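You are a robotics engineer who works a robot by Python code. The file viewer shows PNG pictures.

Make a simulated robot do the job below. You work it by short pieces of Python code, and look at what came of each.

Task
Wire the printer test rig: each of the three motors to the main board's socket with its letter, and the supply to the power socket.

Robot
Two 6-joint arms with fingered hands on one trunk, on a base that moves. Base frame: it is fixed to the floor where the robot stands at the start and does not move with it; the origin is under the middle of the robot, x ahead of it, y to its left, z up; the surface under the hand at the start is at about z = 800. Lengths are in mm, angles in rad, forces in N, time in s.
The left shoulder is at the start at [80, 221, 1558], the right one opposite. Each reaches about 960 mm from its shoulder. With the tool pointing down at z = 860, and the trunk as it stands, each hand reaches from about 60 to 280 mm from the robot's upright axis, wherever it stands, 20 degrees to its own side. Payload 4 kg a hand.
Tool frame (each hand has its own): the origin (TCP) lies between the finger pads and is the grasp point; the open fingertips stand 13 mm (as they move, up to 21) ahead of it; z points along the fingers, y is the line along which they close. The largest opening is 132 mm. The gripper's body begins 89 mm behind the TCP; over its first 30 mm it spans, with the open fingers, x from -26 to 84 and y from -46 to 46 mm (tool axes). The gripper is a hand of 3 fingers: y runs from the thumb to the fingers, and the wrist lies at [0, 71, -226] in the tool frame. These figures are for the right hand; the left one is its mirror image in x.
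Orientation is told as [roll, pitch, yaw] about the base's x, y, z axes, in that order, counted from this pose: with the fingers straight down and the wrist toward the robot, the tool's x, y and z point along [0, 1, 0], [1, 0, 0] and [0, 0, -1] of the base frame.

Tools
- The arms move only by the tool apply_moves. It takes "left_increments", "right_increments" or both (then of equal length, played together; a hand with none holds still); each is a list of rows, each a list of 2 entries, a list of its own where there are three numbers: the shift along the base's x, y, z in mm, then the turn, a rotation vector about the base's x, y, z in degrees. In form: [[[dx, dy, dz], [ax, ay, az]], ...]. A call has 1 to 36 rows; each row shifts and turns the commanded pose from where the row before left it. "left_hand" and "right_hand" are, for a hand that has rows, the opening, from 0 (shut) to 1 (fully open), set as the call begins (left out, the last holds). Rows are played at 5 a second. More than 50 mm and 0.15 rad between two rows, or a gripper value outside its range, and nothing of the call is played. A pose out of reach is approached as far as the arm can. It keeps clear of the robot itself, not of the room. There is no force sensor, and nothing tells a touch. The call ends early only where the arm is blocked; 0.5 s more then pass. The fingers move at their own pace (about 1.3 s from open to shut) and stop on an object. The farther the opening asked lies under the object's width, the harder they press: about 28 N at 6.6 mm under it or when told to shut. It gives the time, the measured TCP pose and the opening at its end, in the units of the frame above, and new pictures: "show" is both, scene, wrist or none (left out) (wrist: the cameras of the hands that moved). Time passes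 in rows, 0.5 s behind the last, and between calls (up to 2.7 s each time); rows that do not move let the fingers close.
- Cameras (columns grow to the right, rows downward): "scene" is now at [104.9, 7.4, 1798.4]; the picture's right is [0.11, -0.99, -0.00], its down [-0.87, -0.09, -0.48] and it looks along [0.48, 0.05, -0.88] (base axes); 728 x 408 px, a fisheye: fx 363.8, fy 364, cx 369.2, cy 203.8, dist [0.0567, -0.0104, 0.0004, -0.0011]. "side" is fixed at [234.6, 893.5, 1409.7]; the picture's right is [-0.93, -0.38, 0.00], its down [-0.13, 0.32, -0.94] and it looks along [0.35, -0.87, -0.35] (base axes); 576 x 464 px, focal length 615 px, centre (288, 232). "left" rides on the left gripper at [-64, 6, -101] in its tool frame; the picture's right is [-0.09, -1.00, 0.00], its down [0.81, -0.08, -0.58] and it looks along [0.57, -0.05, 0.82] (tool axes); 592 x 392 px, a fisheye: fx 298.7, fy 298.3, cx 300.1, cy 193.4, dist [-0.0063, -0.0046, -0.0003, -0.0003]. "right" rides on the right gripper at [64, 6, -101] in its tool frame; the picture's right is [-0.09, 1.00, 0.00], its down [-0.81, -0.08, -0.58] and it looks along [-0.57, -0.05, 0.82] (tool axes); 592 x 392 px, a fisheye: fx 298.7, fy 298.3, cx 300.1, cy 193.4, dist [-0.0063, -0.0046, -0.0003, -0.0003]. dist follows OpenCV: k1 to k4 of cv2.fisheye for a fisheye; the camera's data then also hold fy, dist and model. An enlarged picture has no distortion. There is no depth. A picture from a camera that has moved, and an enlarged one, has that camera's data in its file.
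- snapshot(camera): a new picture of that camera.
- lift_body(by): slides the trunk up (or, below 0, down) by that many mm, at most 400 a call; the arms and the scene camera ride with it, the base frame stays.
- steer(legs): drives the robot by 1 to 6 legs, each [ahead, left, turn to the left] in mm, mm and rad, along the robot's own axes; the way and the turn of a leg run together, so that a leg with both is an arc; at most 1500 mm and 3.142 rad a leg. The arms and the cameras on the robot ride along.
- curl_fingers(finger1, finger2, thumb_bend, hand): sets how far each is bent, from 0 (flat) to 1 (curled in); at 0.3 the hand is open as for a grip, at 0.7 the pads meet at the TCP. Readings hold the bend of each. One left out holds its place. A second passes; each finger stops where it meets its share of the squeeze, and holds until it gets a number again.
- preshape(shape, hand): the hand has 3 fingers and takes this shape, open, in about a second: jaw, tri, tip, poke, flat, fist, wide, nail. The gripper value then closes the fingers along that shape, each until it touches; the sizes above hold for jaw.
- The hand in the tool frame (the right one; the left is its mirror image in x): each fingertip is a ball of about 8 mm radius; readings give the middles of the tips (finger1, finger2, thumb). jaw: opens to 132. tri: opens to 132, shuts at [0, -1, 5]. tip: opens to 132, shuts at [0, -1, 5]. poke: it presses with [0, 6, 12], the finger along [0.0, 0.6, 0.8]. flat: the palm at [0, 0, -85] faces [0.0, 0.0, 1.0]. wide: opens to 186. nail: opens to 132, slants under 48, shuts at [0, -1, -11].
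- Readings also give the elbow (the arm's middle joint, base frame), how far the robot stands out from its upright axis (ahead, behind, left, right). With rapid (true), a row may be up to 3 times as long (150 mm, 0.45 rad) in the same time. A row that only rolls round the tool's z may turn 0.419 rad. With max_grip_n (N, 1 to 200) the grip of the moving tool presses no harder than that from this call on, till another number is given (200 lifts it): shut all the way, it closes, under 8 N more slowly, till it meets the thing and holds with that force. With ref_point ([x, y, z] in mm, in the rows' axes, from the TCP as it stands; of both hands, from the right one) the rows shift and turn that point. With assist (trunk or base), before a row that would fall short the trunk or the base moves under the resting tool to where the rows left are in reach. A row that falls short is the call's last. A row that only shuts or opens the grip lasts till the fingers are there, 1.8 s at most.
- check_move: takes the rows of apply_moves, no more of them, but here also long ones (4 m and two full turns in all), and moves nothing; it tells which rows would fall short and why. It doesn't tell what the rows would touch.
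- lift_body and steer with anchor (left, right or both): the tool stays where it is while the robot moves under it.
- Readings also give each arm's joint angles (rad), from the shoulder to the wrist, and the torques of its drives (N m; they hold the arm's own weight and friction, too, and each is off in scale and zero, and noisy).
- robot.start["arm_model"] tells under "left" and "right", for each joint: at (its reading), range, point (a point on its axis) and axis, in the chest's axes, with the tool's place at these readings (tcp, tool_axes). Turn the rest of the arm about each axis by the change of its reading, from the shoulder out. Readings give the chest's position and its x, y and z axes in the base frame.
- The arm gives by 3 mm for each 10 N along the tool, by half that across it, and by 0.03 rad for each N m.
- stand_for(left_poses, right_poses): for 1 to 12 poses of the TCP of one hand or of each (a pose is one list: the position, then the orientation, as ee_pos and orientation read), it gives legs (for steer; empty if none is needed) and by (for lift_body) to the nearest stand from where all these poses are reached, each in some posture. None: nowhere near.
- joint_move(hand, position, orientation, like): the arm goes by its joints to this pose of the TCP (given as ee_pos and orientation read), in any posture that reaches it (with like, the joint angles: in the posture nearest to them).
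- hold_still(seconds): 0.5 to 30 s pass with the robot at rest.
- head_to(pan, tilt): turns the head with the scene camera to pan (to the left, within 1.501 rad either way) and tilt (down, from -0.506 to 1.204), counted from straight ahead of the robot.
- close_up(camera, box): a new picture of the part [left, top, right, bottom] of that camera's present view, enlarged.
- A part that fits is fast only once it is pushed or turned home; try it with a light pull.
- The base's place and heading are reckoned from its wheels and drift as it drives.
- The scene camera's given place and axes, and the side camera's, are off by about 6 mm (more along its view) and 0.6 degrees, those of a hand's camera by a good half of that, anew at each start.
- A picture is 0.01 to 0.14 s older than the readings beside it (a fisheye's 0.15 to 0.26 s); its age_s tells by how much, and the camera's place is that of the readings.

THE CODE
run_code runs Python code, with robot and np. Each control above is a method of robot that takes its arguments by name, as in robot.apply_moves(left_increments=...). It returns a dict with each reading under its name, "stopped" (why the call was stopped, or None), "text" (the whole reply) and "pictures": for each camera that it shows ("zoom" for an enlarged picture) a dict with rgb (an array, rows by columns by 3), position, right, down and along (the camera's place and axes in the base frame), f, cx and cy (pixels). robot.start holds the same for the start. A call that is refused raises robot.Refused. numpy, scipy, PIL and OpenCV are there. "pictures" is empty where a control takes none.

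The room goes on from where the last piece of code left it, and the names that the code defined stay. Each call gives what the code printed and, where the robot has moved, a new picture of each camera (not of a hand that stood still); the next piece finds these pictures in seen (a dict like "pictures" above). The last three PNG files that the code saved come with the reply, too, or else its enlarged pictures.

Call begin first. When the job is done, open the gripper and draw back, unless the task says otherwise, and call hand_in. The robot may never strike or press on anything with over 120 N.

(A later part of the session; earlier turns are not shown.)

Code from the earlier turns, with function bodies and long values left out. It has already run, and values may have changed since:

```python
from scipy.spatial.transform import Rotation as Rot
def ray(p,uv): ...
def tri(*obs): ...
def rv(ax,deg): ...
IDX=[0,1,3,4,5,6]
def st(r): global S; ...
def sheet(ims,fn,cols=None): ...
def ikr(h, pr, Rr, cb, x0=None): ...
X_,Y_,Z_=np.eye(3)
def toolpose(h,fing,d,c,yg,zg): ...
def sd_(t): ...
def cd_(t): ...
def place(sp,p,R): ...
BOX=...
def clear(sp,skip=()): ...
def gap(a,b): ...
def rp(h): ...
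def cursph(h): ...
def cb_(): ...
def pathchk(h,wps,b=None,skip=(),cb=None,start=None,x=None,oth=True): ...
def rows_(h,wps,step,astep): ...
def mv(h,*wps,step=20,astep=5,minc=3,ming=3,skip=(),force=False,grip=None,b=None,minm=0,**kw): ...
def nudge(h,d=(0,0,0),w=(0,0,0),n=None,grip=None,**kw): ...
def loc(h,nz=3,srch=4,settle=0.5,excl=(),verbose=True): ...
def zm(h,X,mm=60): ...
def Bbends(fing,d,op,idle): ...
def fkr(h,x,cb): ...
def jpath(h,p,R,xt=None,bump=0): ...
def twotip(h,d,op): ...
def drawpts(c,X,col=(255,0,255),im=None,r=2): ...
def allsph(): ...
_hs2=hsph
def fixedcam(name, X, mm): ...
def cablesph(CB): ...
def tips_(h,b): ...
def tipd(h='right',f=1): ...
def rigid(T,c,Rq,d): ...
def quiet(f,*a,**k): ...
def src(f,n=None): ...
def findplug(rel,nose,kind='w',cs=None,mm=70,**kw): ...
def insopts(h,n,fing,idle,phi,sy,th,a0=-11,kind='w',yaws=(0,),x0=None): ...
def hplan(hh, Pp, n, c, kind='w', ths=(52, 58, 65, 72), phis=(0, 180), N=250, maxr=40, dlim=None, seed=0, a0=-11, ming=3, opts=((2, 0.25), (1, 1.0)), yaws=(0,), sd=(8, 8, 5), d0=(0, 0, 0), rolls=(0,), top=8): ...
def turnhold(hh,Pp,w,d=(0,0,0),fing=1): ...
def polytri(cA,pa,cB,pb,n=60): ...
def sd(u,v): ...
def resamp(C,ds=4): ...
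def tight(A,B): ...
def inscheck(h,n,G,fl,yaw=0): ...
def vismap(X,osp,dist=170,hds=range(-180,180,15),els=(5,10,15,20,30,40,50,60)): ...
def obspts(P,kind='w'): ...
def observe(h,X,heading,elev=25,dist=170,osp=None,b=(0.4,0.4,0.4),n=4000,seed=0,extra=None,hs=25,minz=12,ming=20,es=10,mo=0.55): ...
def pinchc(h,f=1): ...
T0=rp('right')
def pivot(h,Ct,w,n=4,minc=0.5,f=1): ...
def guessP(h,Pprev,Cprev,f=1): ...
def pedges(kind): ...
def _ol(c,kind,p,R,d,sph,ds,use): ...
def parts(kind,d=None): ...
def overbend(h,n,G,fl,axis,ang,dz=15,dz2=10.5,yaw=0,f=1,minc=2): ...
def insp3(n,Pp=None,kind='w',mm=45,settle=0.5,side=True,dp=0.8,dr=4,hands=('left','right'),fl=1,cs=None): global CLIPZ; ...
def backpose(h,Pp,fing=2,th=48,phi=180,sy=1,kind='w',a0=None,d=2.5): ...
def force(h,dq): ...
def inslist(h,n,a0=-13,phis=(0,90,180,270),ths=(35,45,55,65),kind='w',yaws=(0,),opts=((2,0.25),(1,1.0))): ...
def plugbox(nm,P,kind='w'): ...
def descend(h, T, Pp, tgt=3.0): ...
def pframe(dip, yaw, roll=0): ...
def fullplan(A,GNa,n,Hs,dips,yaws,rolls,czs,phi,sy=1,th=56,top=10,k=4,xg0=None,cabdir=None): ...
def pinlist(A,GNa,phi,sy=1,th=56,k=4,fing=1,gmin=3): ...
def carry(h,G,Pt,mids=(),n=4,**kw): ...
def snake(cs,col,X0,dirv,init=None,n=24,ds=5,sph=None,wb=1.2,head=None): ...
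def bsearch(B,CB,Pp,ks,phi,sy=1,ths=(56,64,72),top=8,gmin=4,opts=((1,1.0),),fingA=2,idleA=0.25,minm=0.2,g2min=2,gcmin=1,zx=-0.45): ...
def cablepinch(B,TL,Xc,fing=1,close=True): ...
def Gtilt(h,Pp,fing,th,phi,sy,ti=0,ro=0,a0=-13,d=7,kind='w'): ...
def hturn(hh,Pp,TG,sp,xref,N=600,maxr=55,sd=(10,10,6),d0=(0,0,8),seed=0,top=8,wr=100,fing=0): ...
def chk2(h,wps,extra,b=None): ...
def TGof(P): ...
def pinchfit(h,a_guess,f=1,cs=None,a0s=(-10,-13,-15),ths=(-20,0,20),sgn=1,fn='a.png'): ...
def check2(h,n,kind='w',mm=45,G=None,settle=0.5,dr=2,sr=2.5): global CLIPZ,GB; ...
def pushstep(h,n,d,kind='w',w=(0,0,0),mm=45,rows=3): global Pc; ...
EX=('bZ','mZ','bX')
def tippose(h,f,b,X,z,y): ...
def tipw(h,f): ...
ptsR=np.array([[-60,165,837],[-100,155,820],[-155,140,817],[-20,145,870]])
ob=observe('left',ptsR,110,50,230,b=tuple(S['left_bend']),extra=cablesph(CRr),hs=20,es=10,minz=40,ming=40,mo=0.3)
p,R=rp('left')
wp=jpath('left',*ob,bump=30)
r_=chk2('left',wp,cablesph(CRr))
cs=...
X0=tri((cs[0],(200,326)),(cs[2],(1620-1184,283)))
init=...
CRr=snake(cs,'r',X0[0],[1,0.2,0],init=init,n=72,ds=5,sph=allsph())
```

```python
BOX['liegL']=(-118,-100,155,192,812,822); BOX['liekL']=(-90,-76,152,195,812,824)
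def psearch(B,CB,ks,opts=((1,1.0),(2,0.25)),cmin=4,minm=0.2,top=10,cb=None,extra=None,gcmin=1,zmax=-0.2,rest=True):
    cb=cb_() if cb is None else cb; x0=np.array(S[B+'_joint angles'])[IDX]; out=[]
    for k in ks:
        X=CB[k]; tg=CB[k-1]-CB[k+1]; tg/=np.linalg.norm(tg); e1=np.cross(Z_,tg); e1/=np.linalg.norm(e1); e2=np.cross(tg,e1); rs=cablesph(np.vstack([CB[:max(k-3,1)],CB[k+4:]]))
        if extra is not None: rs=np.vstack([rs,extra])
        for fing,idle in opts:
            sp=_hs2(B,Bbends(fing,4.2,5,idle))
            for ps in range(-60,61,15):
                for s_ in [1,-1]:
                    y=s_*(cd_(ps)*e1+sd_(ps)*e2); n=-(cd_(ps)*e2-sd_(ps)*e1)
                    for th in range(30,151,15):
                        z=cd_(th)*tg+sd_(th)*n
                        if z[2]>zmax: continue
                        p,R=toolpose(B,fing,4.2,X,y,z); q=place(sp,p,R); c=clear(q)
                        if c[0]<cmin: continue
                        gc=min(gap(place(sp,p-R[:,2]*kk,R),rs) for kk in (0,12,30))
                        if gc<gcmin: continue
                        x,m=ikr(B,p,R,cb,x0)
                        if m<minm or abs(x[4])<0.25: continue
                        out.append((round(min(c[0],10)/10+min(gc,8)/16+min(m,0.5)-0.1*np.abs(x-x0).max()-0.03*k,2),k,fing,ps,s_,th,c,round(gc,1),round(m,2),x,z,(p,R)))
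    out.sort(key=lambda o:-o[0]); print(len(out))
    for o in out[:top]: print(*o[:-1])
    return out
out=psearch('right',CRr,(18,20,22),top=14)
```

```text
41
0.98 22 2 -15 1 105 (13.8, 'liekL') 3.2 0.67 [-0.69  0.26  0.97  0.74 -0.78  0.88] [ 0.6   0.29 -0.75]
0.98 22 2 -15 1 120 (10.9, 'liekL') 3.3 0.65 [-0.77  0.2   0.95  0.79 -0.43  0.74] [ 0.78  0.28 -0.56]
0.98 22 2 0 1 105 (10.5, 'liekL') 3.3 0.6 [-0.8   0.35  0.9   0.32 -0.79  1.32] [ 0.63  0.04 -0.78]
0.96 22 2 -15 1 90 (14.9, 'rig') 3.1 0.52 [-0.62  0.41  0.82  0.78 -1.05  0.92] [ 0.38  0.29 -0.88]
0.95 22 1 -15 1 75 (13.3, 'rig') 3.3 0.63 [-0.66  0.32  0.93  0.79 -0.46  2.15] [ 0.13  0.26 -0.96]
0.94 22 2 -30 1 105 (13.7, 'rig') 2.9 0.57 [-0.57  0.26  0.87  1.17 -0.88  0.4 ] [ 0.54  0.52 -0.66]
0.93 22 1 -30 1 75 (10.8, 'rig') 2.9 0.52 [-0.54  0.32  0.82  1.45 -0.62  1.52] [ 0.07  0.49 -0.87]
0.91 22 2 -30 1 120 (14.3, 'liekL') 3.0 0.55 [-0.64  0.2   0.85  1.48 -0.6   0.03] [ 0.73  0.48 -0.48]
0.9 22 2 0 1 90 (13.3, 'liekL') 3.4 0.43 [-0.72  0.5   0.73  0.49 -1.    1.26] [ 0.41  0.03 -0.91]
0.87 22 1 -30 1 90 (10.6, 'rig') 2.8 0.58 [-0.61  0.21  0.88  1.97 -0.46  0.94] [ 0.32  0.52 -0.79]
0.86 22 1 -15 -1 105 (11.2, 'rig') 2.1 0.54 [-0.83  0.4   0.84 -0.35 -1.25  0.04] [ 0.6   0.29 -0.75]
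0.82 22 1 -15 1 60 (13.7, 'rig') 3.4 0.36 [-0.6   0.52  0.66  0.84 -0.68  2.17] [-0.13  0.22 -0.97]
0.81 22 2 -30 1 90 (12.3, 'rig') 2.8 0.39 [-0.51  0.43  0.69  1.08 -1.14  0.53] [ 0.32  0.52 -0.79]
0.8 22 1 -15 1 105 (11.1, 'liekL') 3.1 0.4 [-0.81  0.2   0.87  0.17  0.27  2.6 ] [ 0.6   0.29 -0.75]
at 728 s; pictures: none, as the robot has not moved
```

```python
o=[x for x in out if x[1:6]==(22,1,-15,1,75)][0]; TL=o[-1]; Xc=CRr[22]
osp=place(_hs2('right',Bbends(1,4.2,5,1.0)),*TL); osp=np.vstack([osp,place(_hs2('right',Bbends(1,4.2,5,1.0)),TL[0]+[0,-20,140],TL[1])])
ob=observe('left',np.array([Xc,Xc+[-10,0,0],[-90,140,880]]),120,25,210,osp=osp,b=tuple(S['left_bend']),extra=cablesph(CRr),hs=20,es=8,minz=30,ming=45,mo=0.4); print(ob[0],ob[1][:,2])
wp=jpath('left',*ob,bump=20); r_=chk2('left',wp,cablesph(CRr)); print(r_)
if r_[2]>15: mv('left',*wp,step=30,astep=7)
twotip('right',4.2,5)
pre=(TL[0]-TL[1][:,2]*45,TL[1]); wp=jpath('right',*pre,o[9],bump=45); r_=chk2('right',wp,cablesph(CRr)); print(r_)
```

```text
observe 520 [129.41  24.67 223.31   0.67] [ 0.57 -0.36  1.71  1.3  -0.95  2.43] 0.57
[-159.25  198.48  927.39] [ 0.33 -0.69 -0.64]
(0.183, (75.6, 'liegL'), 73.0, array([ 0.57, -0.36,  1.71,  1.3 , -0.95,  2.43]))
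mv left margin 0.183 clear (75.6, 'liegL') gap 76.0 err [-2.23  0.37 -0.9 ] 0.3
curl right [0.4, 0.87, 0.4] [[12.4, 57.6, 4.3], [-12.6, -19.9, -18.3], [0.1, -58.3, 3.5]]
curl right [0.66, 1.0, 0.67] [[12.6, 14.4, 5.8], [-12.3, -21.6, -44.0], [0.5, -14.5, 3.6]]
[[12.0, 13.1, 5.1], [-12.3, -21.6, -44.0], [-0.2, -14.2, 3.7]]
(0.656, (48.0, 'liekL'), 33.6, array([-0.64,  0.24,  1.18,  0.61, -0.6 ,  2.35]))
at 736 s; pictures: scene, right, left, side
```

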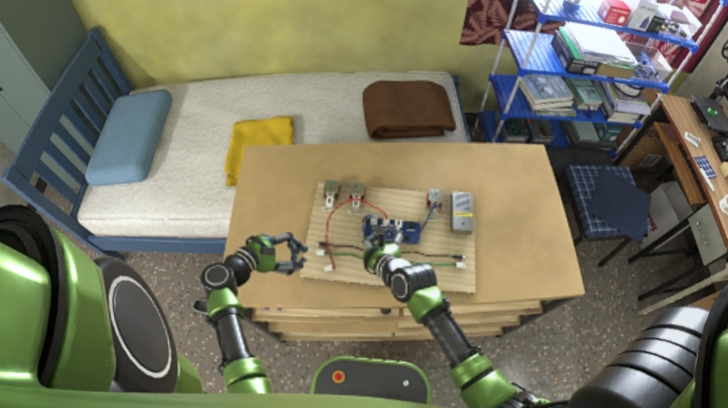

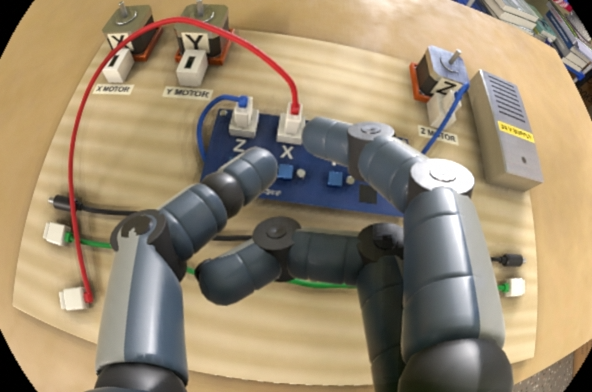

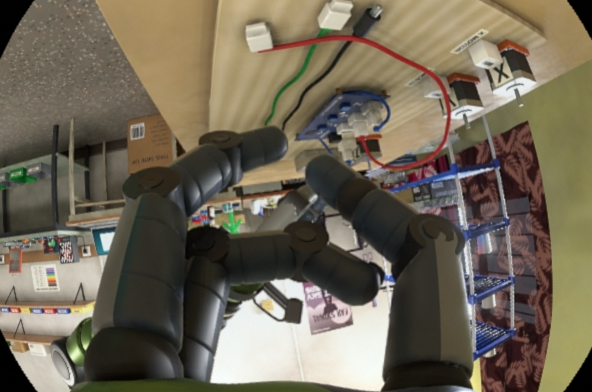

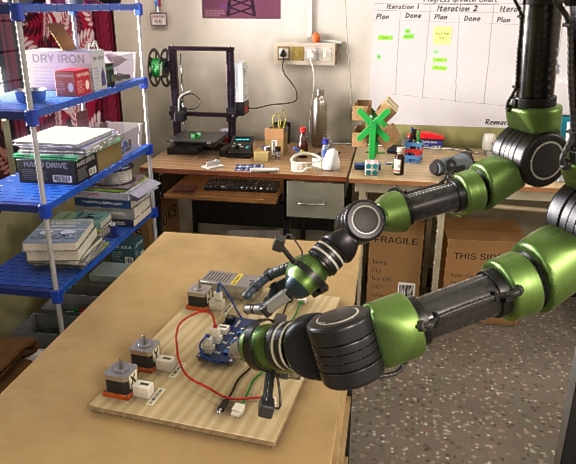

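```python
mv('right',*wp,step=25,astep=6)
loc('right',excl=EX); loc('left',settle=0,excl=EX)
cs=[zm('left',Xc,110),zm('right',Xc,110)]
C2=snake(cs,'r',CRr[14],CRr[15]-CRr[14],init=CRr[15:32],n=16,ds=5,sph=allsph()); print(C2[8],Xc,C2[7]-C2[9])
sheet([drawpts(c,C2,(0,255,255)) for c in cs],'a.png',2)
```

```text
mv right margin 0.656 clear (48.0, 'liekL') gap 61.9 err [ 3.56 -1.21  0.75] 0.2
loc right [-61.5  156.29 887.19] off [-1.09  0.52 -0.08] sd [0.32 0.45 0.87] vs read [ 0.51 -0.95 -1.1 ] n 2 res 0.13
loc left [-160.87  198.69  927.09] off [ 0.52 -0.5   1.09] sd [0.17 0.13 0.11] vs read [ 0.75 -0.57  0.8 ] n 13 res 0.28
snake cost 2.8 visible 25
[-54.46 164.56 839.17] [-53.31 164.79 838.95] [-8.96 -0.68 -4.32]
at 740 s; pictures: scene, right, side, a.png
```

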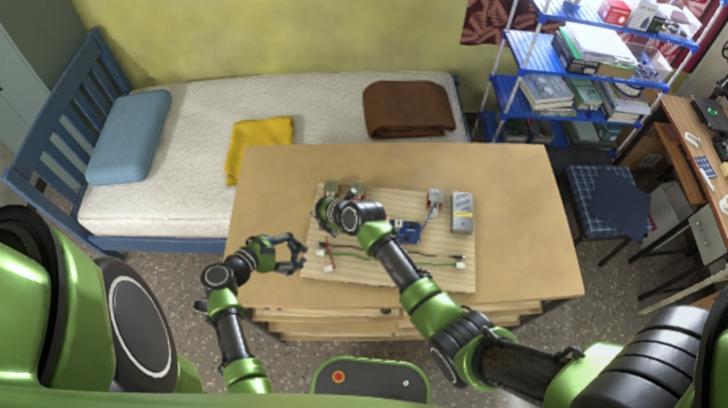

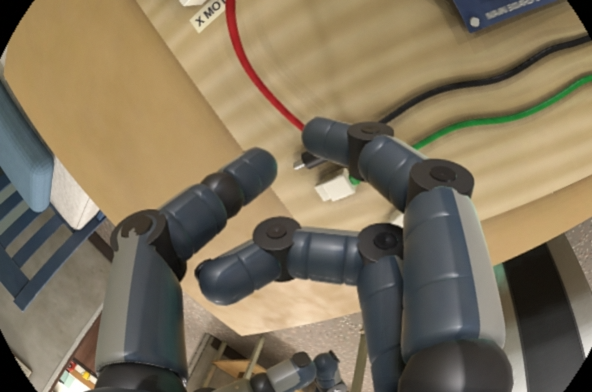

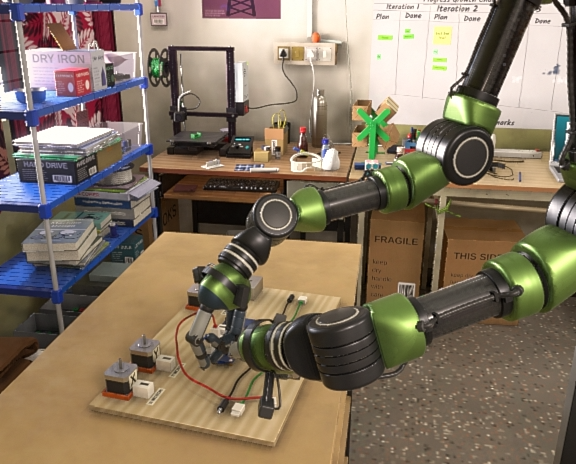

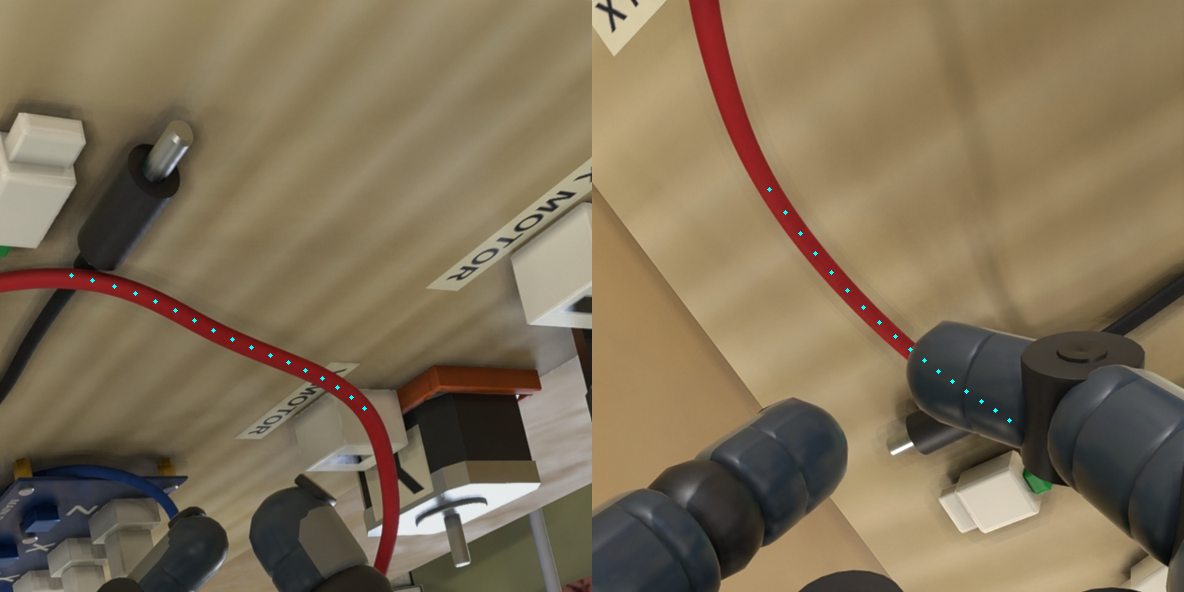

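```python
Xc=C2[8]; nudge('right',n=1,max_grip_n=14)
cablepinch('right',TL,Xc); print(S['right_fingertips'])
```

```text
mv right margin 0.687 clear (19.6, 'liekL') gap 54.3 err [-1.03  0.25 -0.36] 0.3
settled right [-0.28 -0.26 -0.21]
pinch centre [-54.18 164.81 839.38]
curl right [0.72, 1.0, 0.73] [[12.3, 6.1, 2.0], [-12.3, -21.6, -44.0], [0.0, -6.3, 2.9]]
17.5
[[12.3, 6.1, 2.0], [-12.3, -21.6, -44.0], [0.0, -6.3, 2.9]]
at 746 s; pictures: scene, right, side, a.png
```

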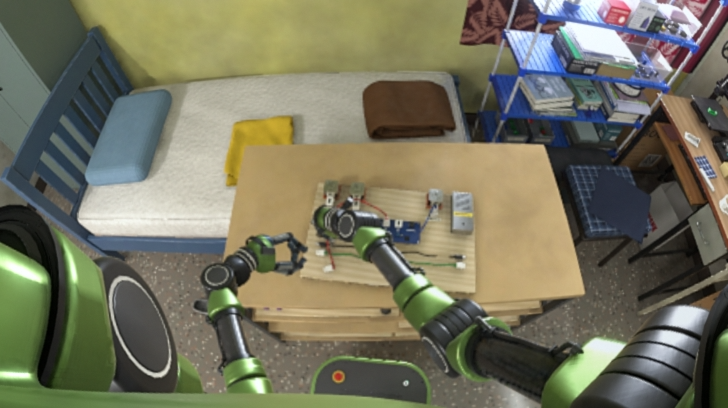

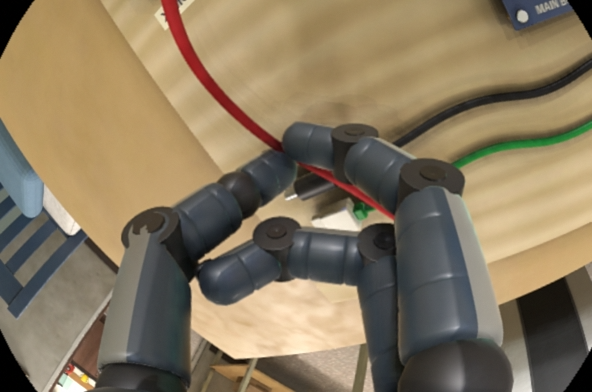

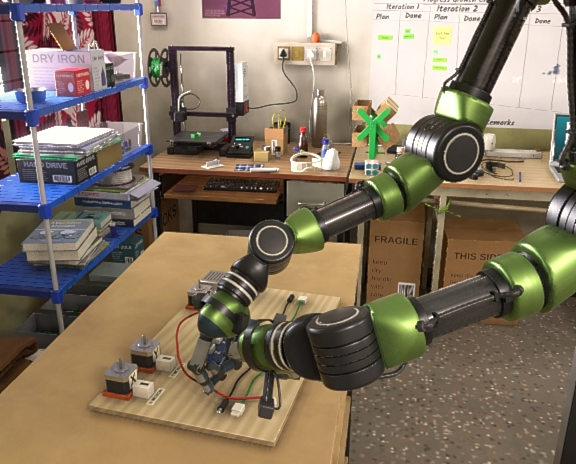

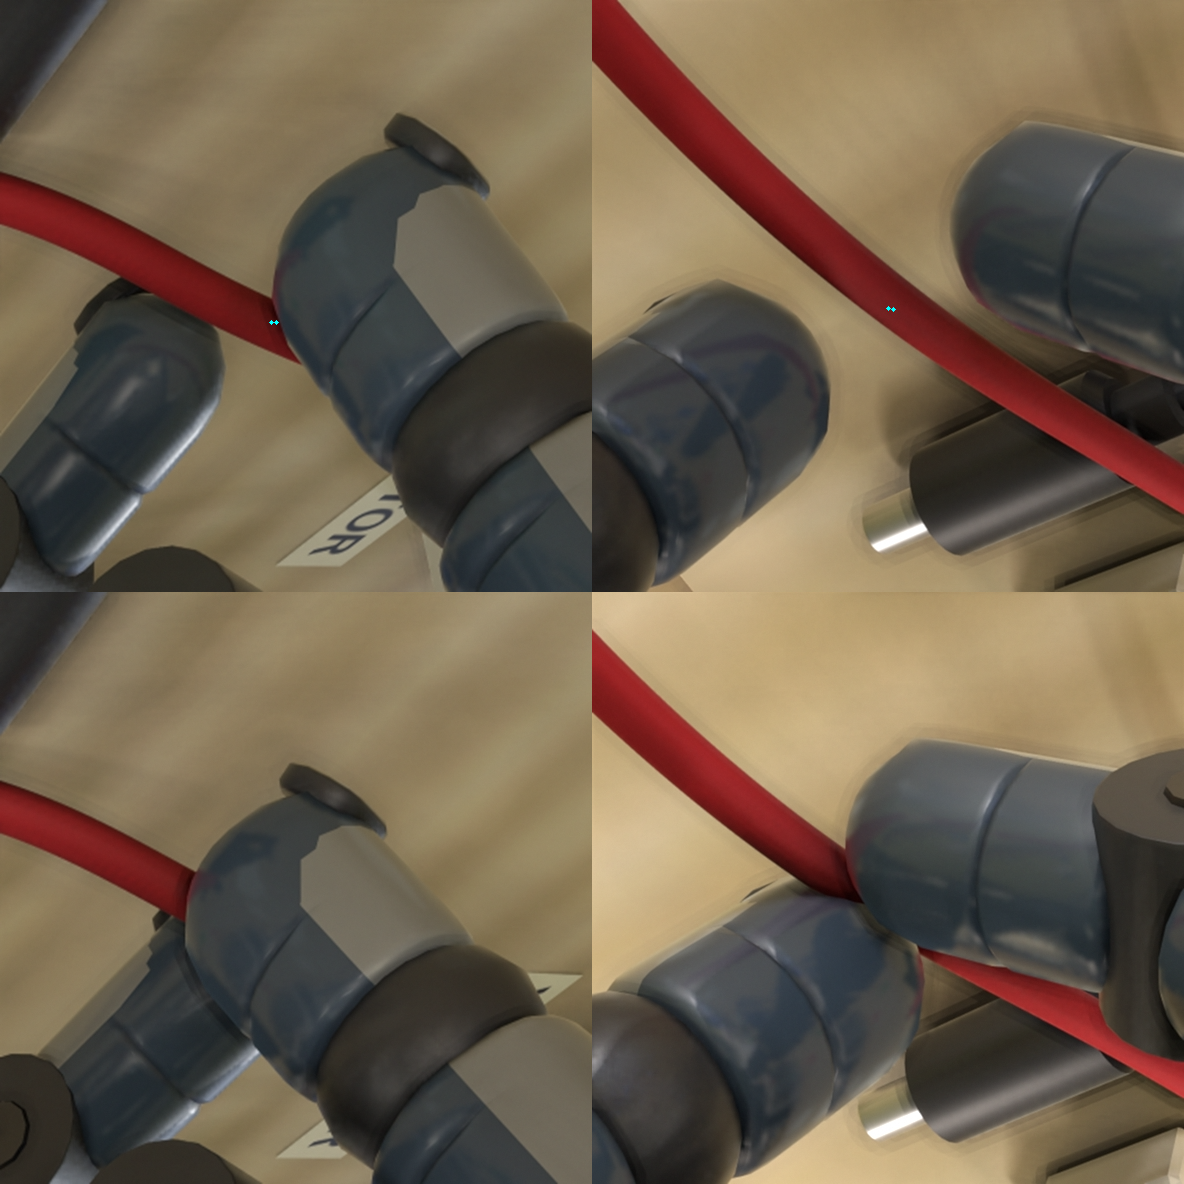

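```python
p,R=rp('right'); wp=[(p+[-5,-3,30],R),(p+[-20,-12,75],R),(p+[-25,-25,130],R)]; print(pathchk('right',wp))
mv('right',*wp,step=8)
loc('right',excl=EX,settle=1); loc('left',settle=0,excl=EX); c=pinchc('right',0)[0]; print(c,tipd('right',0))
Xv=c+[-45,-10,-60]; cs=[zm('left',Xv,200),zm('right',Xv,200),fixedcam('side',Xv,300)]
sheet([c_['rgb'] for c_ in cs],'a.png',3)
```

```text
(0.429, (24.5, 'liekL'), 52.9, array([-0.64,  0.13,  1.57,  0.44, -0.85,  2.57]))
mv right margin 0.429 clear (24.5, 'liekL') gap 52.9 err [-3.14  0.33 -0.22] 0.2
loc right [-86.66 142.99 973.28] off [0. 0. 0.] sd [1. 1. 1.] vs read [ 1.62  1.   -0.41] n 0 res 0.0
loc left [-160.93  198.66  927.22] off [ 0.47 -0.44  1.13] sd [0.18 0.16 0.11] vs read [ 0.71 -0.5   0.83] n 15 res 0.3
[-80.89 140.62 971.06] 17.5
side off [0.91 2.95 0.  ] 11 [0.64 0.41 0.  ]
at 751 s; pictures: scene, right, side, a.png
```

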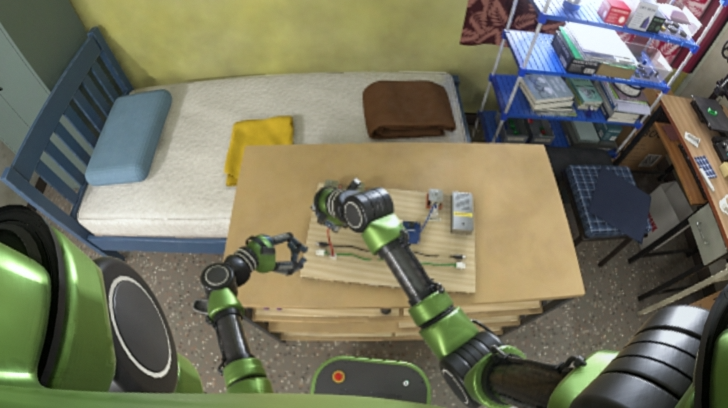

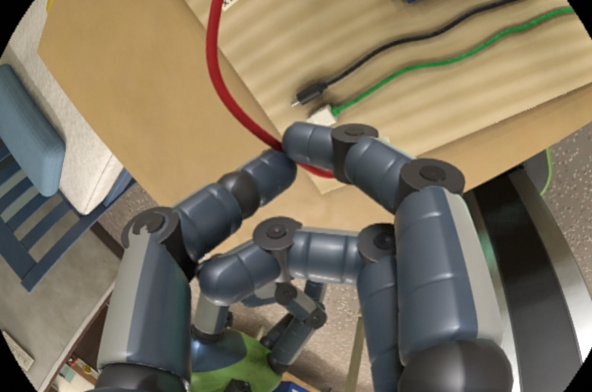

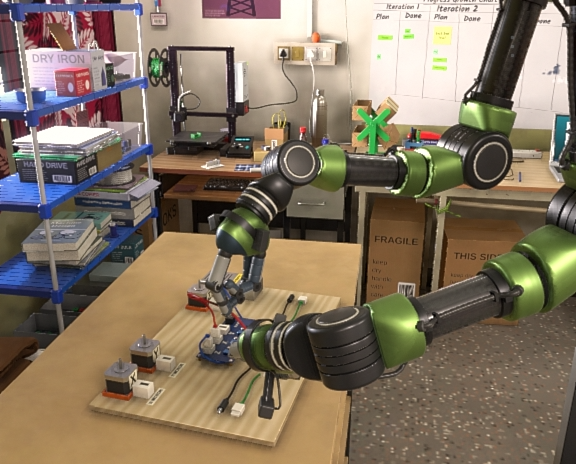

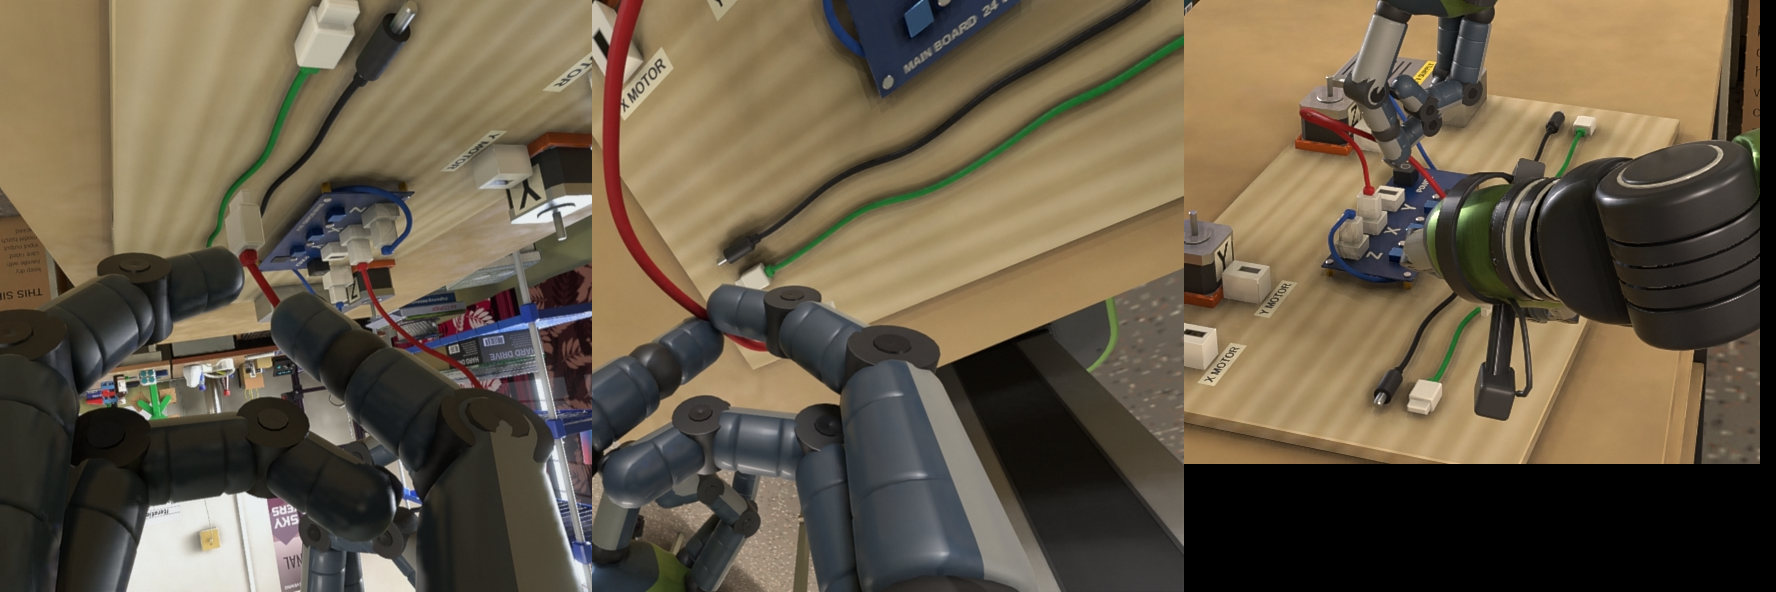

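```python
csc=fixedcam('scene',np.array([-130,130,880.]),160)
d_=ray(cs[0],(247,258)) if 'ray' in globals() else None; print(d_)
sheet([csc['rgb']],'a.png',1)
```

```text
no landmarks scene
scene off [ 7.6  -3.32  0.  ] 0 
(array([-199.84,  313.27,  946.05]), array([ 0.31, -0.9 , -0.31]))
at 751 s; pictures: a.png
```

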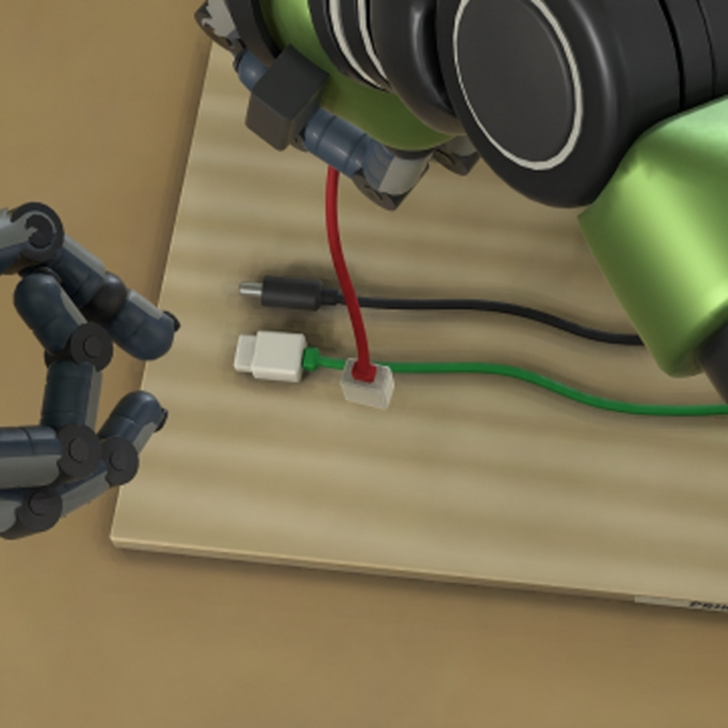

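```python
rel=tri((cs[0],(247,258)),(csc,(365,373))); print(rel); rel=rel[0]
cz=[zm('left',rel-[0,0,12],60)]
P=findplug(rel,rel-[0,0,28],cs=cz); print(P)
```

```text
(array([-137.51,  129.99,  884.15]), array([0.29, 0.29]))
[(0.78, 0), (0.78, 30), (0.76, 60), (0.76, 90), (0.75, 120), (0.75, 150)]
multifit [np.float32(0.78), np.float32(0.78), np.float32(0.78), np.float32(0.78), np.float32(0.78), np.float32(0.78)] p [-138.04  133.54  864.68] w [-0.145, -0.989, 0.011] a [0.027, -0.015, -1.0] spread [0.03 0.08 0.04]
(array([-138.04,  133.54,  864.68]), array([[-0.15, -0.99,  0.03],
       [-0.99,  0.14, -0.02],
       [ 0.01, -0.03, -1.  ]]))
at 751 s; pictures: a.png
```

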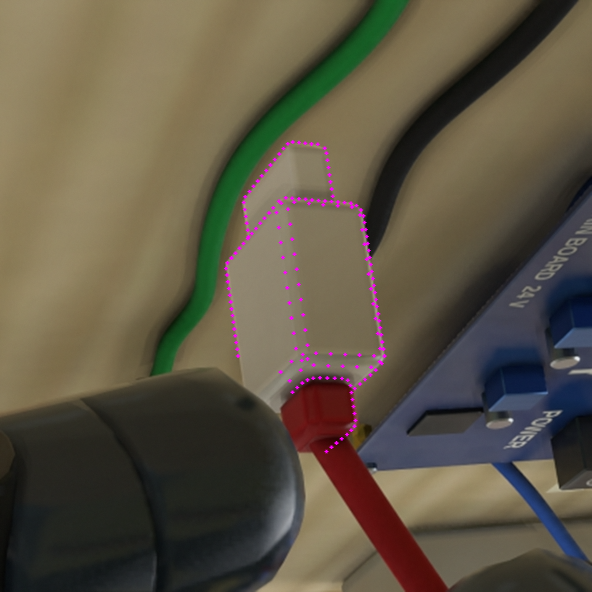

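```python
ol=cursph('right'); x0=np.array(S['left_joint angles'])[IDX]; cabf=cablesph(resamp(np.array([P[0]-P[1][:,2]*30,[-120,132,915],[-100,136,950],c]),5))
for fing,idle,sy in ((2,0.25,-1),(1,1.0,1),(1,1.0,-1)):
  for th in (50,60):
    for ro in (0,-15,-30):
        T=Gtilt('left',P,fing,th,0,sy,ro=ro,d=7); sp=_hs2('left',Bbends(fing,12,4,idle)); q=place(sp,*T); x,m=ikr('left',*T,cb_(),x0)
        print(fing,sy,th,ro,T[1][:,2],round(min(gap(ol,place(sp,T[0]-T[1][:,2]*k,T[1])) for k in (0,15,30)),1),round(gap(q,cabf),1),clear(q),x,round(m,2))
```

```text
2 -1 50 0 [-0.05 -0.77 -0.63] -11.6 -11.3 (52.3, 'rig') [ 0.    1.27  0.23 -0.51 -1.64  3.  ] -7.23
2 -1 50 -15 [ 0.15 -0.76 -0.63] -5.9 -4.7 (52.4, 'rig') [ 0.07  1.3   0.23 -0.48 -1.65  3.  ] -7.77
2 -1 50 -30 [ 0.34 -0.7  -0.62] 1.4 3.3 (52.5, 'rig') [ 0.14  1.31  0.23 -0.42 -1.64  3.  ] -8.23
2 -1 60 0 [-0.07 -0.87 -0.49] -6.5 -3.1 (52.6, 'rig') [-0.01  1.33  0.23 -0.52 -1.69  3.  ] -7.44
2 -1 60 -15 [ 0.16 -0.86 -0.48] 0.8 1.9 (52.7, 'rig') [ 0.07  1.36  0.23 -0.48 -1.66  3.  ] -7.96
2 -1 60 -30 [ 0.37 -0.8  -0.48] 8.2 8.9 (52.8, 'rig') [ 0.15  1.35  0.23 -0.4  -1.6   3.  ] -8.37
1 1 50 0 [-0.14 -0.76 -0.63] 36.5 5.0 (48.3, 'liegL') [ 0.23 -0.08  1.47  0.69 -1.08  3.  ] -0.83
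1 1 50 -15 [ 0.06 -0.78 -0.63] 49.9 8.3 (46.7, 'liegL') [ 0.24 -0.17  1.56  0.61 -0.94  3.  ] -1.47
1 1 50 -30 [ 0.26 -0.74 -0.62] 58.2 10.8 (45.5, 'liegL') [ 0.23 -0.24  1.65  0.46 -0.82  3.  ] -2.31
1 1 60 0 [-0.16 -0.86 -0.49] 49.2 10.2 (46.4, 'liekL') [ 0.31 -0.02  1.32  0.88 -1.14  3.  ] -0.54
1 1 60 -15 [ 0.07 -0.87 -0.48] 58.4 11.9 (45.5, 'liegL') [ 0.33 -0.14  1.44  0.86 -0.97  3.  ] -1.02
1 1 60 -30 [ 0.29 -0.83 -0.48] 65.2 11.9 (44.9, 'liegL') [ 0.32 -0.24  1.54  0.79 -0.78  3.  ] -1.62
1 -1 50 0 [-0.05 -0.77 -0.63] 5.3 11.1 (46.3, 'liekL') [ 0.27  0.35  0.72  0.74 -2.01 -0.13] -0.62
1 -1 50 -15 [ 0.15 -0.76 -0.63] 21.8 11.1 (45.9, 'liegL') [ 0.33  0.17  0.97  0.95 -2.01  0.08] -0.35
1 -1 50 -30 [ 0.34 -0.7  -0.62] 35.1 11.1 (45.5, 'liegL') [ 0.38  0.02  1.16  1.11 -1.96  0.23] 0.05
1 -1 60 0 [-0.07 -0.87 -0.49] 22.6 11.0 (39.0, 'liegL') [ 0.3   0.64  0.23  0.67 -2.01 -0.46] -0.8
1 -1 60 -15 [ 0.16 -0.86 -0.48] 39.6 11.0 (40.1, 'liegL') [ 0.37  0.3   0.65  0.95 -2.01 -0.15] -0.39
1 -1 60 -30 [ 0.37 -0.8  -0.48] 55.9 11.0 (42.3, 'liegL') [ 0.43  0.1   0.93  1.16 -2.01  0.03] -0.02
at 751 s; pictures: none, as the robot has not moved
```

```python
seeds={(2,-1):[0.01,0.08,1.16,0.71,-0.86,0.34],(1,1):[-0.22,0.11,1.12,-0.76,-0.99,-0.15],(1,-1):[0.01,0.05,1.07,1.72,-0.53,0.53]}
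for fing,idle,sy in ((2,0.25,-1),(1,1.0,1),(1,1.0,-1)):
  for th in (50,60):
    for ro in (0,-20,-40,-60,-90):
        T=Gtilt('left',P,fing,th,0,sy,ro=ro,d=7); sp=_hs2('left',Bbends(fing,12,4,idle)); q=place(sp,*T); x,m=ikr('left',*T,cb_(),np.array(seeds[fing,sy]))
        print(fing,sy,th,ro,T[1][:,2],round(min(gap(ol,place(sp,T[0]-T[1][:,2]*k,T[1])) for k in (0,15,30)),1),round(gap(q,cabf),1),x,round(m,2))
```

```text
2 -1 50 0 [-0.05 -0.77 -0.63] -11.6 -11.3 [ 0.15  0.16  1.2   0.26 -1.99 -1.07] 0.02
2 -1 50 -20 [ 0.22 -0.75 -0.63] -4.0 -2.3 [ 0.21  0.02  1.37  0.44 -1.93 -0.77] 0.08
2 -1 50 -40 [ 0.46 -0.64 -0.62] 6.7 9.3 [ 0.23 -0.13  1.52  0.59 -1.78 -0.48] 0.23
2 -1 50 -60 [ 0.64 -0.45 -0.62] 19.0 12.2 [ 0.19 -0.26  1.64  0.69 -1.54 -0.18] 0.47
2 -1 50 -90 [ 0.78 -0.08 -0.62] 41.9 12.2 [-0.05 -0.41  1.74  0.71 -1.02  0.39] 0.74
2 -1 60 0 [-0.07 -0.87 -0.49] -6.5 -3.1 [ 0.21  0.23  1.02  0.35 -1.97 -1.2 ] 0.04
2 -1 60 -20 [ 0.23 -0.85 -0.48] 3.4 4.1 [ 0.28  0.06  1.23  0.54 -1.9  -0.93] 0.1
2 -1 60 -40 [ 0.5  -0.72 -0.47] 12.8 11.9 [ 0.32 -0.12  1.42  0.69 -1.74 -0.66] 0.26
2 -1 60 -60 [ 0.72 -0.51 -0.47] 23.4 11.9 [ 0.28 -0.28  1.56  0.82 -1.48 -0.4 ] 0.53
2 -1 60 -90 [ 0.88 -0.09 -0.47] 44.5 11.9 [-0.04 -0.45  1.67  0.88 -0.84  0.13] 0.7
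1 1 50 0 [-0.14 -0.76 -0.63] 36.5 5.0 [ 0.23 -0.09  1.48  0.69 -1.08 -2.97] 0.03
1 1 50 -20 [ 0.13 -0.77 -0.63] 52.8 9.2 [ 0.21 -0.23  1.61  0.57 -0.86 -2.62] 0.38
1 1 50 -40 [ 0.38 -0.68 -0.62] 62.2 12.1 [ 0.1  -0.35  1.7   0.23 -0.66 -2.03] 0.8
1 1 50 -60 [ 0.59 -0.52 -0.62] 63.2 12.2 [-0.11 -0.42  1.75 -0.35 -0.68 -1.13] 0.73
1 1 50 -90 [ 0.77 -0.16 -0.62] 59.2 12.2 [-0.49 -0.38  1.73 -0.72 -1.18 -0.2 ] 0.77
1 1 60 0 [-0.16 -0.86 -0.49] 49.2 10.2 [ 0.31 -0.02  1.32  0.88 -1.14 -3.  ] -0.2
1 1 60 -20 [ 0.14 -0.86 -0.48] 60.8 11.9 [ 0.31 -0.19  1.49  0.84 -0.89 -2.82] 0.18
1 1 60 -40 [ 0.43 -0.77 -0.48] 68.1 11.9 [ 0.22 -0.35  1.61  0.65 -0.58 -2.39] 0.61
1 1 60 -60 [ 0.66 -0.58 -0.47] 71.5 11.9 [-0.03 -0.45  1.67 -0.22 -0.41 -1.2 ] 0.71
1 1 60 -90 [ 0.86 -0.18 -0.47] 67.8 11.9 [-0.54 -0.42  1.66 -0.88 -1.04  0.07] 0.73
1 -1 50 0 [-0.05 -0.77 -0.63] 5.3 11.1 [ 0.27  0.35  0.72  0.74 -2.01 -0.13] -0.62
1 -1 50 -20 [ 0.22 -0.75 -0.63] 27.1 11.1 [ 0.35  0.12  1.03  1.01 -2.01  0.14] -0.2
1 -1 50 -40 [ 0.46 -0.64 -0.62] 42.3 11.1 [ 0.4  -0.08  1.26  1.19 -1.83  0.3 ] 0.17
1 -1 50 -60 [ 0.64 -0.45 -0.62] 55.1 11.1 [ 0.36 -0.27  1.43  1.36 -1.5   0.39] 0.51
1 -1 50 -90 [ 0.78 -0.08 -0.62] 67.3 11.1 [-0.03 -0.46  1.55  1.82 -0.68  0.33] 0.7
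1 -1 60 0 [-0.07 -0.87 -0.49] 22.6 11.0 [ 0.3   0.64  0.23  0.67 -2.01 -0.46] -0.8
1 -1 60 -20 [ 0.23 -0.85 -0.48] 45.1 11.0 [ 0.39  0.23  0.76  1.03 -2.01 -0.08] -0.3
1 -1 60 -40 [ 0.5  -0.72 -0.47] 62.9 11.0 [ 0.45 -0.02  1.06  1.27 -1.9   0.1 ] 0.11
1 -1 60 -60 [ 0.72 -0.51 -0.47] 75.6 11.0 [ 0.42 -0.22  1.26  1.47 -1.59  0.17] 0.42
1 -1 60 -90 [ 0.88 -0.09 -0.47] 81.9 11.0 [-0.01 -0.43  1.4   2.12 -0.82 -0.07] 0.72
at 751 s; pictures: none, as the robot has not moved
```

```python
p,R=rp('left'); pf=np.array([-190,270,1000.])
mv('left',(pf,R),step=25)
TGl=Gtilt('left',P,1,55,0,1,ro=-45,d=7); xt=ikr('left',*TGl,cb_(),np.array([0.16,-0.35,1.66,0.44,-0.62,-2.2]))[0]
wp=jpath('left',pf,TGl[1],xt); r_=pathchk('left',wp); print(r_,len(wp))
if r_[0]>0 and r_[2]>20: mv('left',*wp,step=30,astep=8)
T0=rp('right'); ctr=np.array([-138,131,900.]); wp=[rigid(T0,ctr,rv(Z_,u*30),[0,0,8*u]) for u in (0.33,0.66,1)]; print(pathchk('right',wp))
mv('right',*wp,step=6,astep=3); print(S['left_joint angles'],S['right_joint angles'])
```

```text
mv left margin 0.434 clear (98.9, 'rig') gap 76.5 err [ 1.5  -1.09  0.89] 0.1
(0.363, (139.0, 'rig'), 91.7, array([ 0.78, -0.41,  2.05,  0.63, -1.16, -2.57])) 25
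mv left margin 0.363 clear (139.0, 'rig') gap 91.7 err [-0.46 -1.57 -2.21] 101.5
Traceback (most recent call last):
  File "code273", line 5, in <module>
    if r_[0]>0 and r_[2]>20: mv('left',*wp,step=30,astep=8)
                             ~~^^^^^^^^^^^^^^^^^^^^^^^^^^^^
  File "code30", line 62, in mv
    if r.get('stopped') or np.linalg.norm(e)>6 or ea>3: raise RuntimeError('move fell short: '+r['text'][-400:])
                                                        ^^^^^^^^^^^^^^^^^^^^^^^^^^^^^^^^^^^^^^^^^^^^^^^^^^^^^^^^
RuntimeError: move fell short: , 0.91, -0.12]
right_elbow: [333.1, -202.0, 1162.0]
left joints allow a turn about the tool's z of: [1.047, 0.0]
trunk travel left (down, up): [-783.0, 57.0]
robot x, y, heading: [169.5, -48.3, 0.118]
stands out: [546.0, 290.0, 420.0, 320.0]
chest position: [171.7, -49.6, 1531.2]
chest axes: [[0.9932, 0.116, -0.0012], [-0.116, 0.9932, -0.0006], [0.0011, 0.0007, 1.0]]
head pan, tilt: [0.108, 1.063]
at 756 s; pictures: scene, left, side
```

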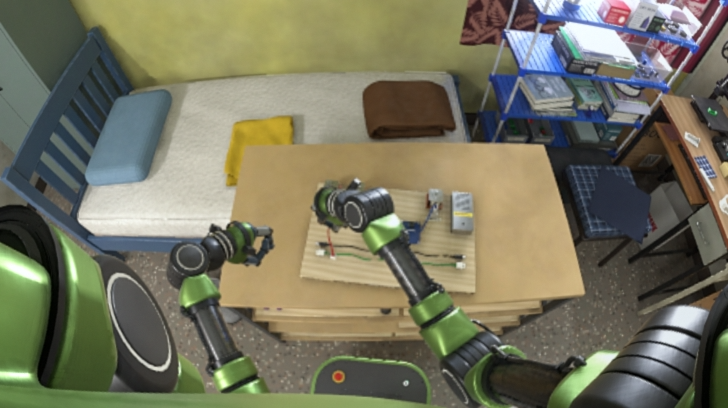

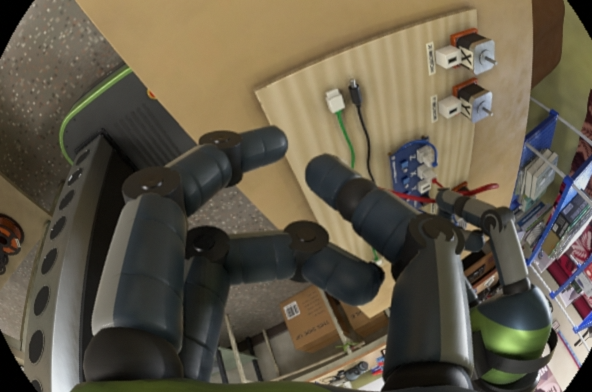

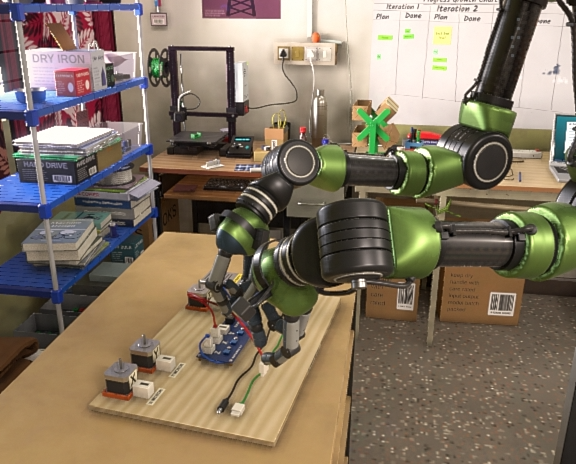

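```python
print(S['text'][:1500]); print(S['left_joint angles'])
```

```text
time_s: 756.3
left_ee_pos: [517.4, 265.8, 998.5]
left_orientation: [0.091, 0.345, 2.805]
left_opening: 12.4
left_shape: fingers
left_bend: [0.67, 1.0, 0.67]
left_fingertips: [[-11.9, 12.2, 5.1], [11.3, -22.6, -43.6], [0.4, -11.7, 3.8]]
left_joint angles: [0.628, -0.421, 0.0, 2.143, 0.969, -1.304, 2.014]
left_joint torques: [-0.76, 1.53, -1.07, 7.56, 0.45, 0.02, 0.02]
left_elbow: [138.1, 97.4, 1175.7]
left hand out of reach, approached as far as the arm can: row 6 (row 6: the arm would meet the robot's body; short by 0.0 mm and 0.105 rad)
right_ee_pos: [633.3, 151.2, 974.6]
right_orientation: [0.023, 0.25, -1.958]
right_opening: 1.8
right_shape: fingers
right_bend: [0.72, 1.0, 0.73]
right_fingertips: [[12.3, 6.1, 2.0], [-12.3, -21.6, -44.0], [0.0, -6.3, 2.9]]
right_joint angles: [-0.654, 0.119, 0.0, 1.6, 0.429, -0.853, 2.587]
right_joint torques: [0.14, 12.63, -0.51, 8.39, 0.09, 0.91, -0.12]
right_elbow: [333.1, -202.0, 1162.0]
left joints allow a turn about the tool's z of: [1.047, 0.0]
trunk travel left (down, up): [-783.0, 57.0]
robot x, y, heading: [169.5, -48.3, 0.118]
stands out: [546.0, 290.0, 420.0, 320.0]
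chest position: [171.7, -49.6, 1531.2]
chest axes: [[0.9932, 0.116, -0.0012], [-0.116, 0.9932, -0.0006], [0.0011, 0.0007, 1.0]]
head pan, tilt: [0.108, 1.063]
[0.628, -0.421, 0.0, 2.143, 0.969, -1.304, 2.014]
at 756 s; pictures: none, as the robot has not moved
```

```python
p,R=rp('left'); pf=np.array([-90,330,1000.])
mv('left',(pf,R),step=25)
wp=jpath('left',pf,TGl[1],xt); r_=pathchk('left',wp); print(r_,len(wp))
def cm(h,wps,step=30,astep=8):
    rows=rows_(h,[(np.array(p,float),R) for p,R in wps],step,astep); r=robot.check_move(**{h+'_increments':rows[:36]}); print(len(rows),r['text'][:300])
cm('left',wp)
```

```text
mv left margin 0.455 clear (176.2, 'rig') gap 101.1 err [0.7  1.19 0.99] 0.1
(0.536, (142.3, 'table'), 82.2, array([ 0.69, -0.11,  1.8 ,  0.58, -1.16, -2.47])) 22
44 left hand would fall short: row 16, 17, 18, 19, 20, 21, 22, 23, 24, 25, 26, 27, 28, 29, 30, 31, 32, 33, 34, 35, 36 (row 16: the arm would meet the robot's body; short by 0.0 mm and 0.052 rad; another posture of the arm reaches the last pose; with assist the robot looks for a place from which the row
at 758 s; pictures: scene, left, side
```

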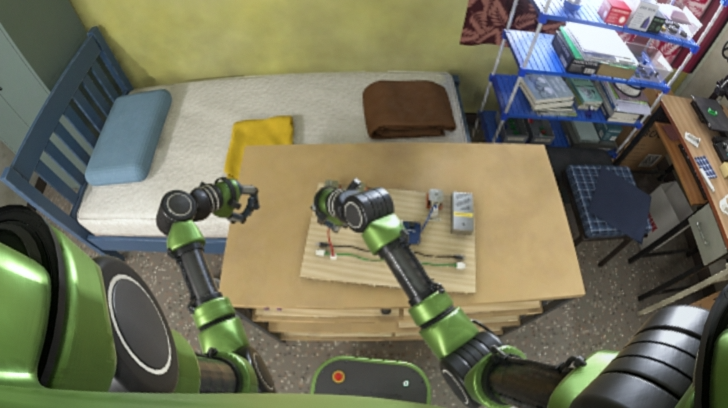

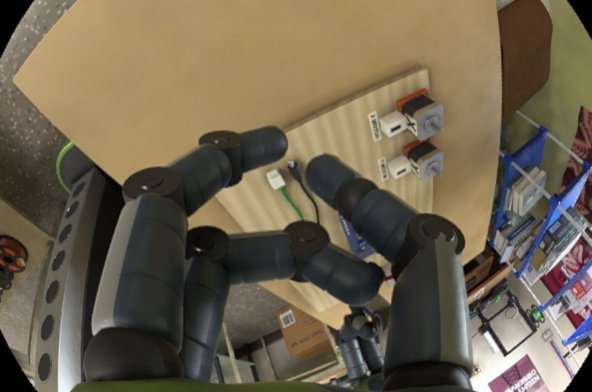

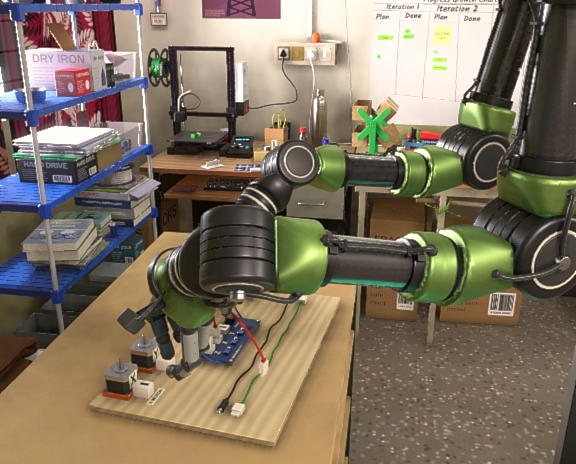

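```python
def qpath(h,xt,dq=0.15):
    cb=cb_(); x0=np.array(S[h+'_joint angles'])[IDX]; p0,Ra=rp(h); f0=fkr(h,x0,cb); dp=p0-f0[0]; dw=Rot.from_matrix(Ra@f0[1].T).as_rotvec(); n=int(max(2,np.abs(xt-x0).max()/dq)); w=[]
    for u in np.linspace(0,1,n+1)[1:]:
        q,Q=fkr(h,x0+(xt-x0)*u,cb); w.append((q+dp*(1-u),Rot.from_rotvec(dw*(1-u)).as_matrix()@Q))
    return w
x0=np.array(S['left_joint angles'])[IDX]; print(x0)
x=x0.copy(); xs=[]
for w_ in wp: x,m=ikr('left',*w_,cb_(),x); xs.append(x)
print(np.array(xs)[::2])
xt=x0.copy(); xt[5]=-2.0; wq=qpath('left',xt,0.14); print(pathchk('left',wq),np.array([w_[0] for w_ in wq])[::4]); cm('left',wq,45,8.3)
```

```text
[ 0.6  -0.1   1.88  0.95 -1.32  2.08]
[[ 0.56 -0.14  1.93  0.91 -1.28  1.91]
 [ 0.49 -0.24  1.99  0.85 -1.2   1.54]
 [ 0.44 -0.33  2.01  0.81 -1.1   1.12]
 [ 0.43 -0.39  1.98  0.8  -1.01  0.66]
 [ 0.47 -0.42  1.92  0.81 -0.97  0.16]
 [ 0.56 -0.41  1.85  0.83 -0.97 -0.36]
 [ 0.66 -0.37  1.78  0.84 -1.   -0.85]
 [ 0.74 -0.31  1.74  0.81 -1.04 -1.3 ]
 [ 0.78 -0.25  1.72  0.77 -1.08 -1.68]
 [ 0.77 -0.18  1.73  0.7  -1.12 -2.02]
 [ 0.73 -0.13  1.77  0.62 -1.14 -2.32]]
(0.683, (181.4, 'table'), 70.9, array([ 0.6 , -0.1 ,  1.88,  0.95, -1.32, -2.  ])) [[ -83.06  342.3  1000.76]
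 [ -52.28  379.52 1015.05]
 [ -19.72  397.14 1049.37]
 [   4.46  389.72 1093.2 ]
 [  12.7   359.52 1133.09]
 [   2.34  315.87 1156.8 ]
 [ -23.5   272.24 1157.09]
 [ -56.93  242.11 1133.95]]
29 every row is in reach
left fingertips at the last pose, as now bent (base frame): [[643.0, 239.0, 1136.0], [645.0, 303.0, 1126.0], [662.0, 255.0, 1126.0]]
at 758 s; pictures: scene, side
```

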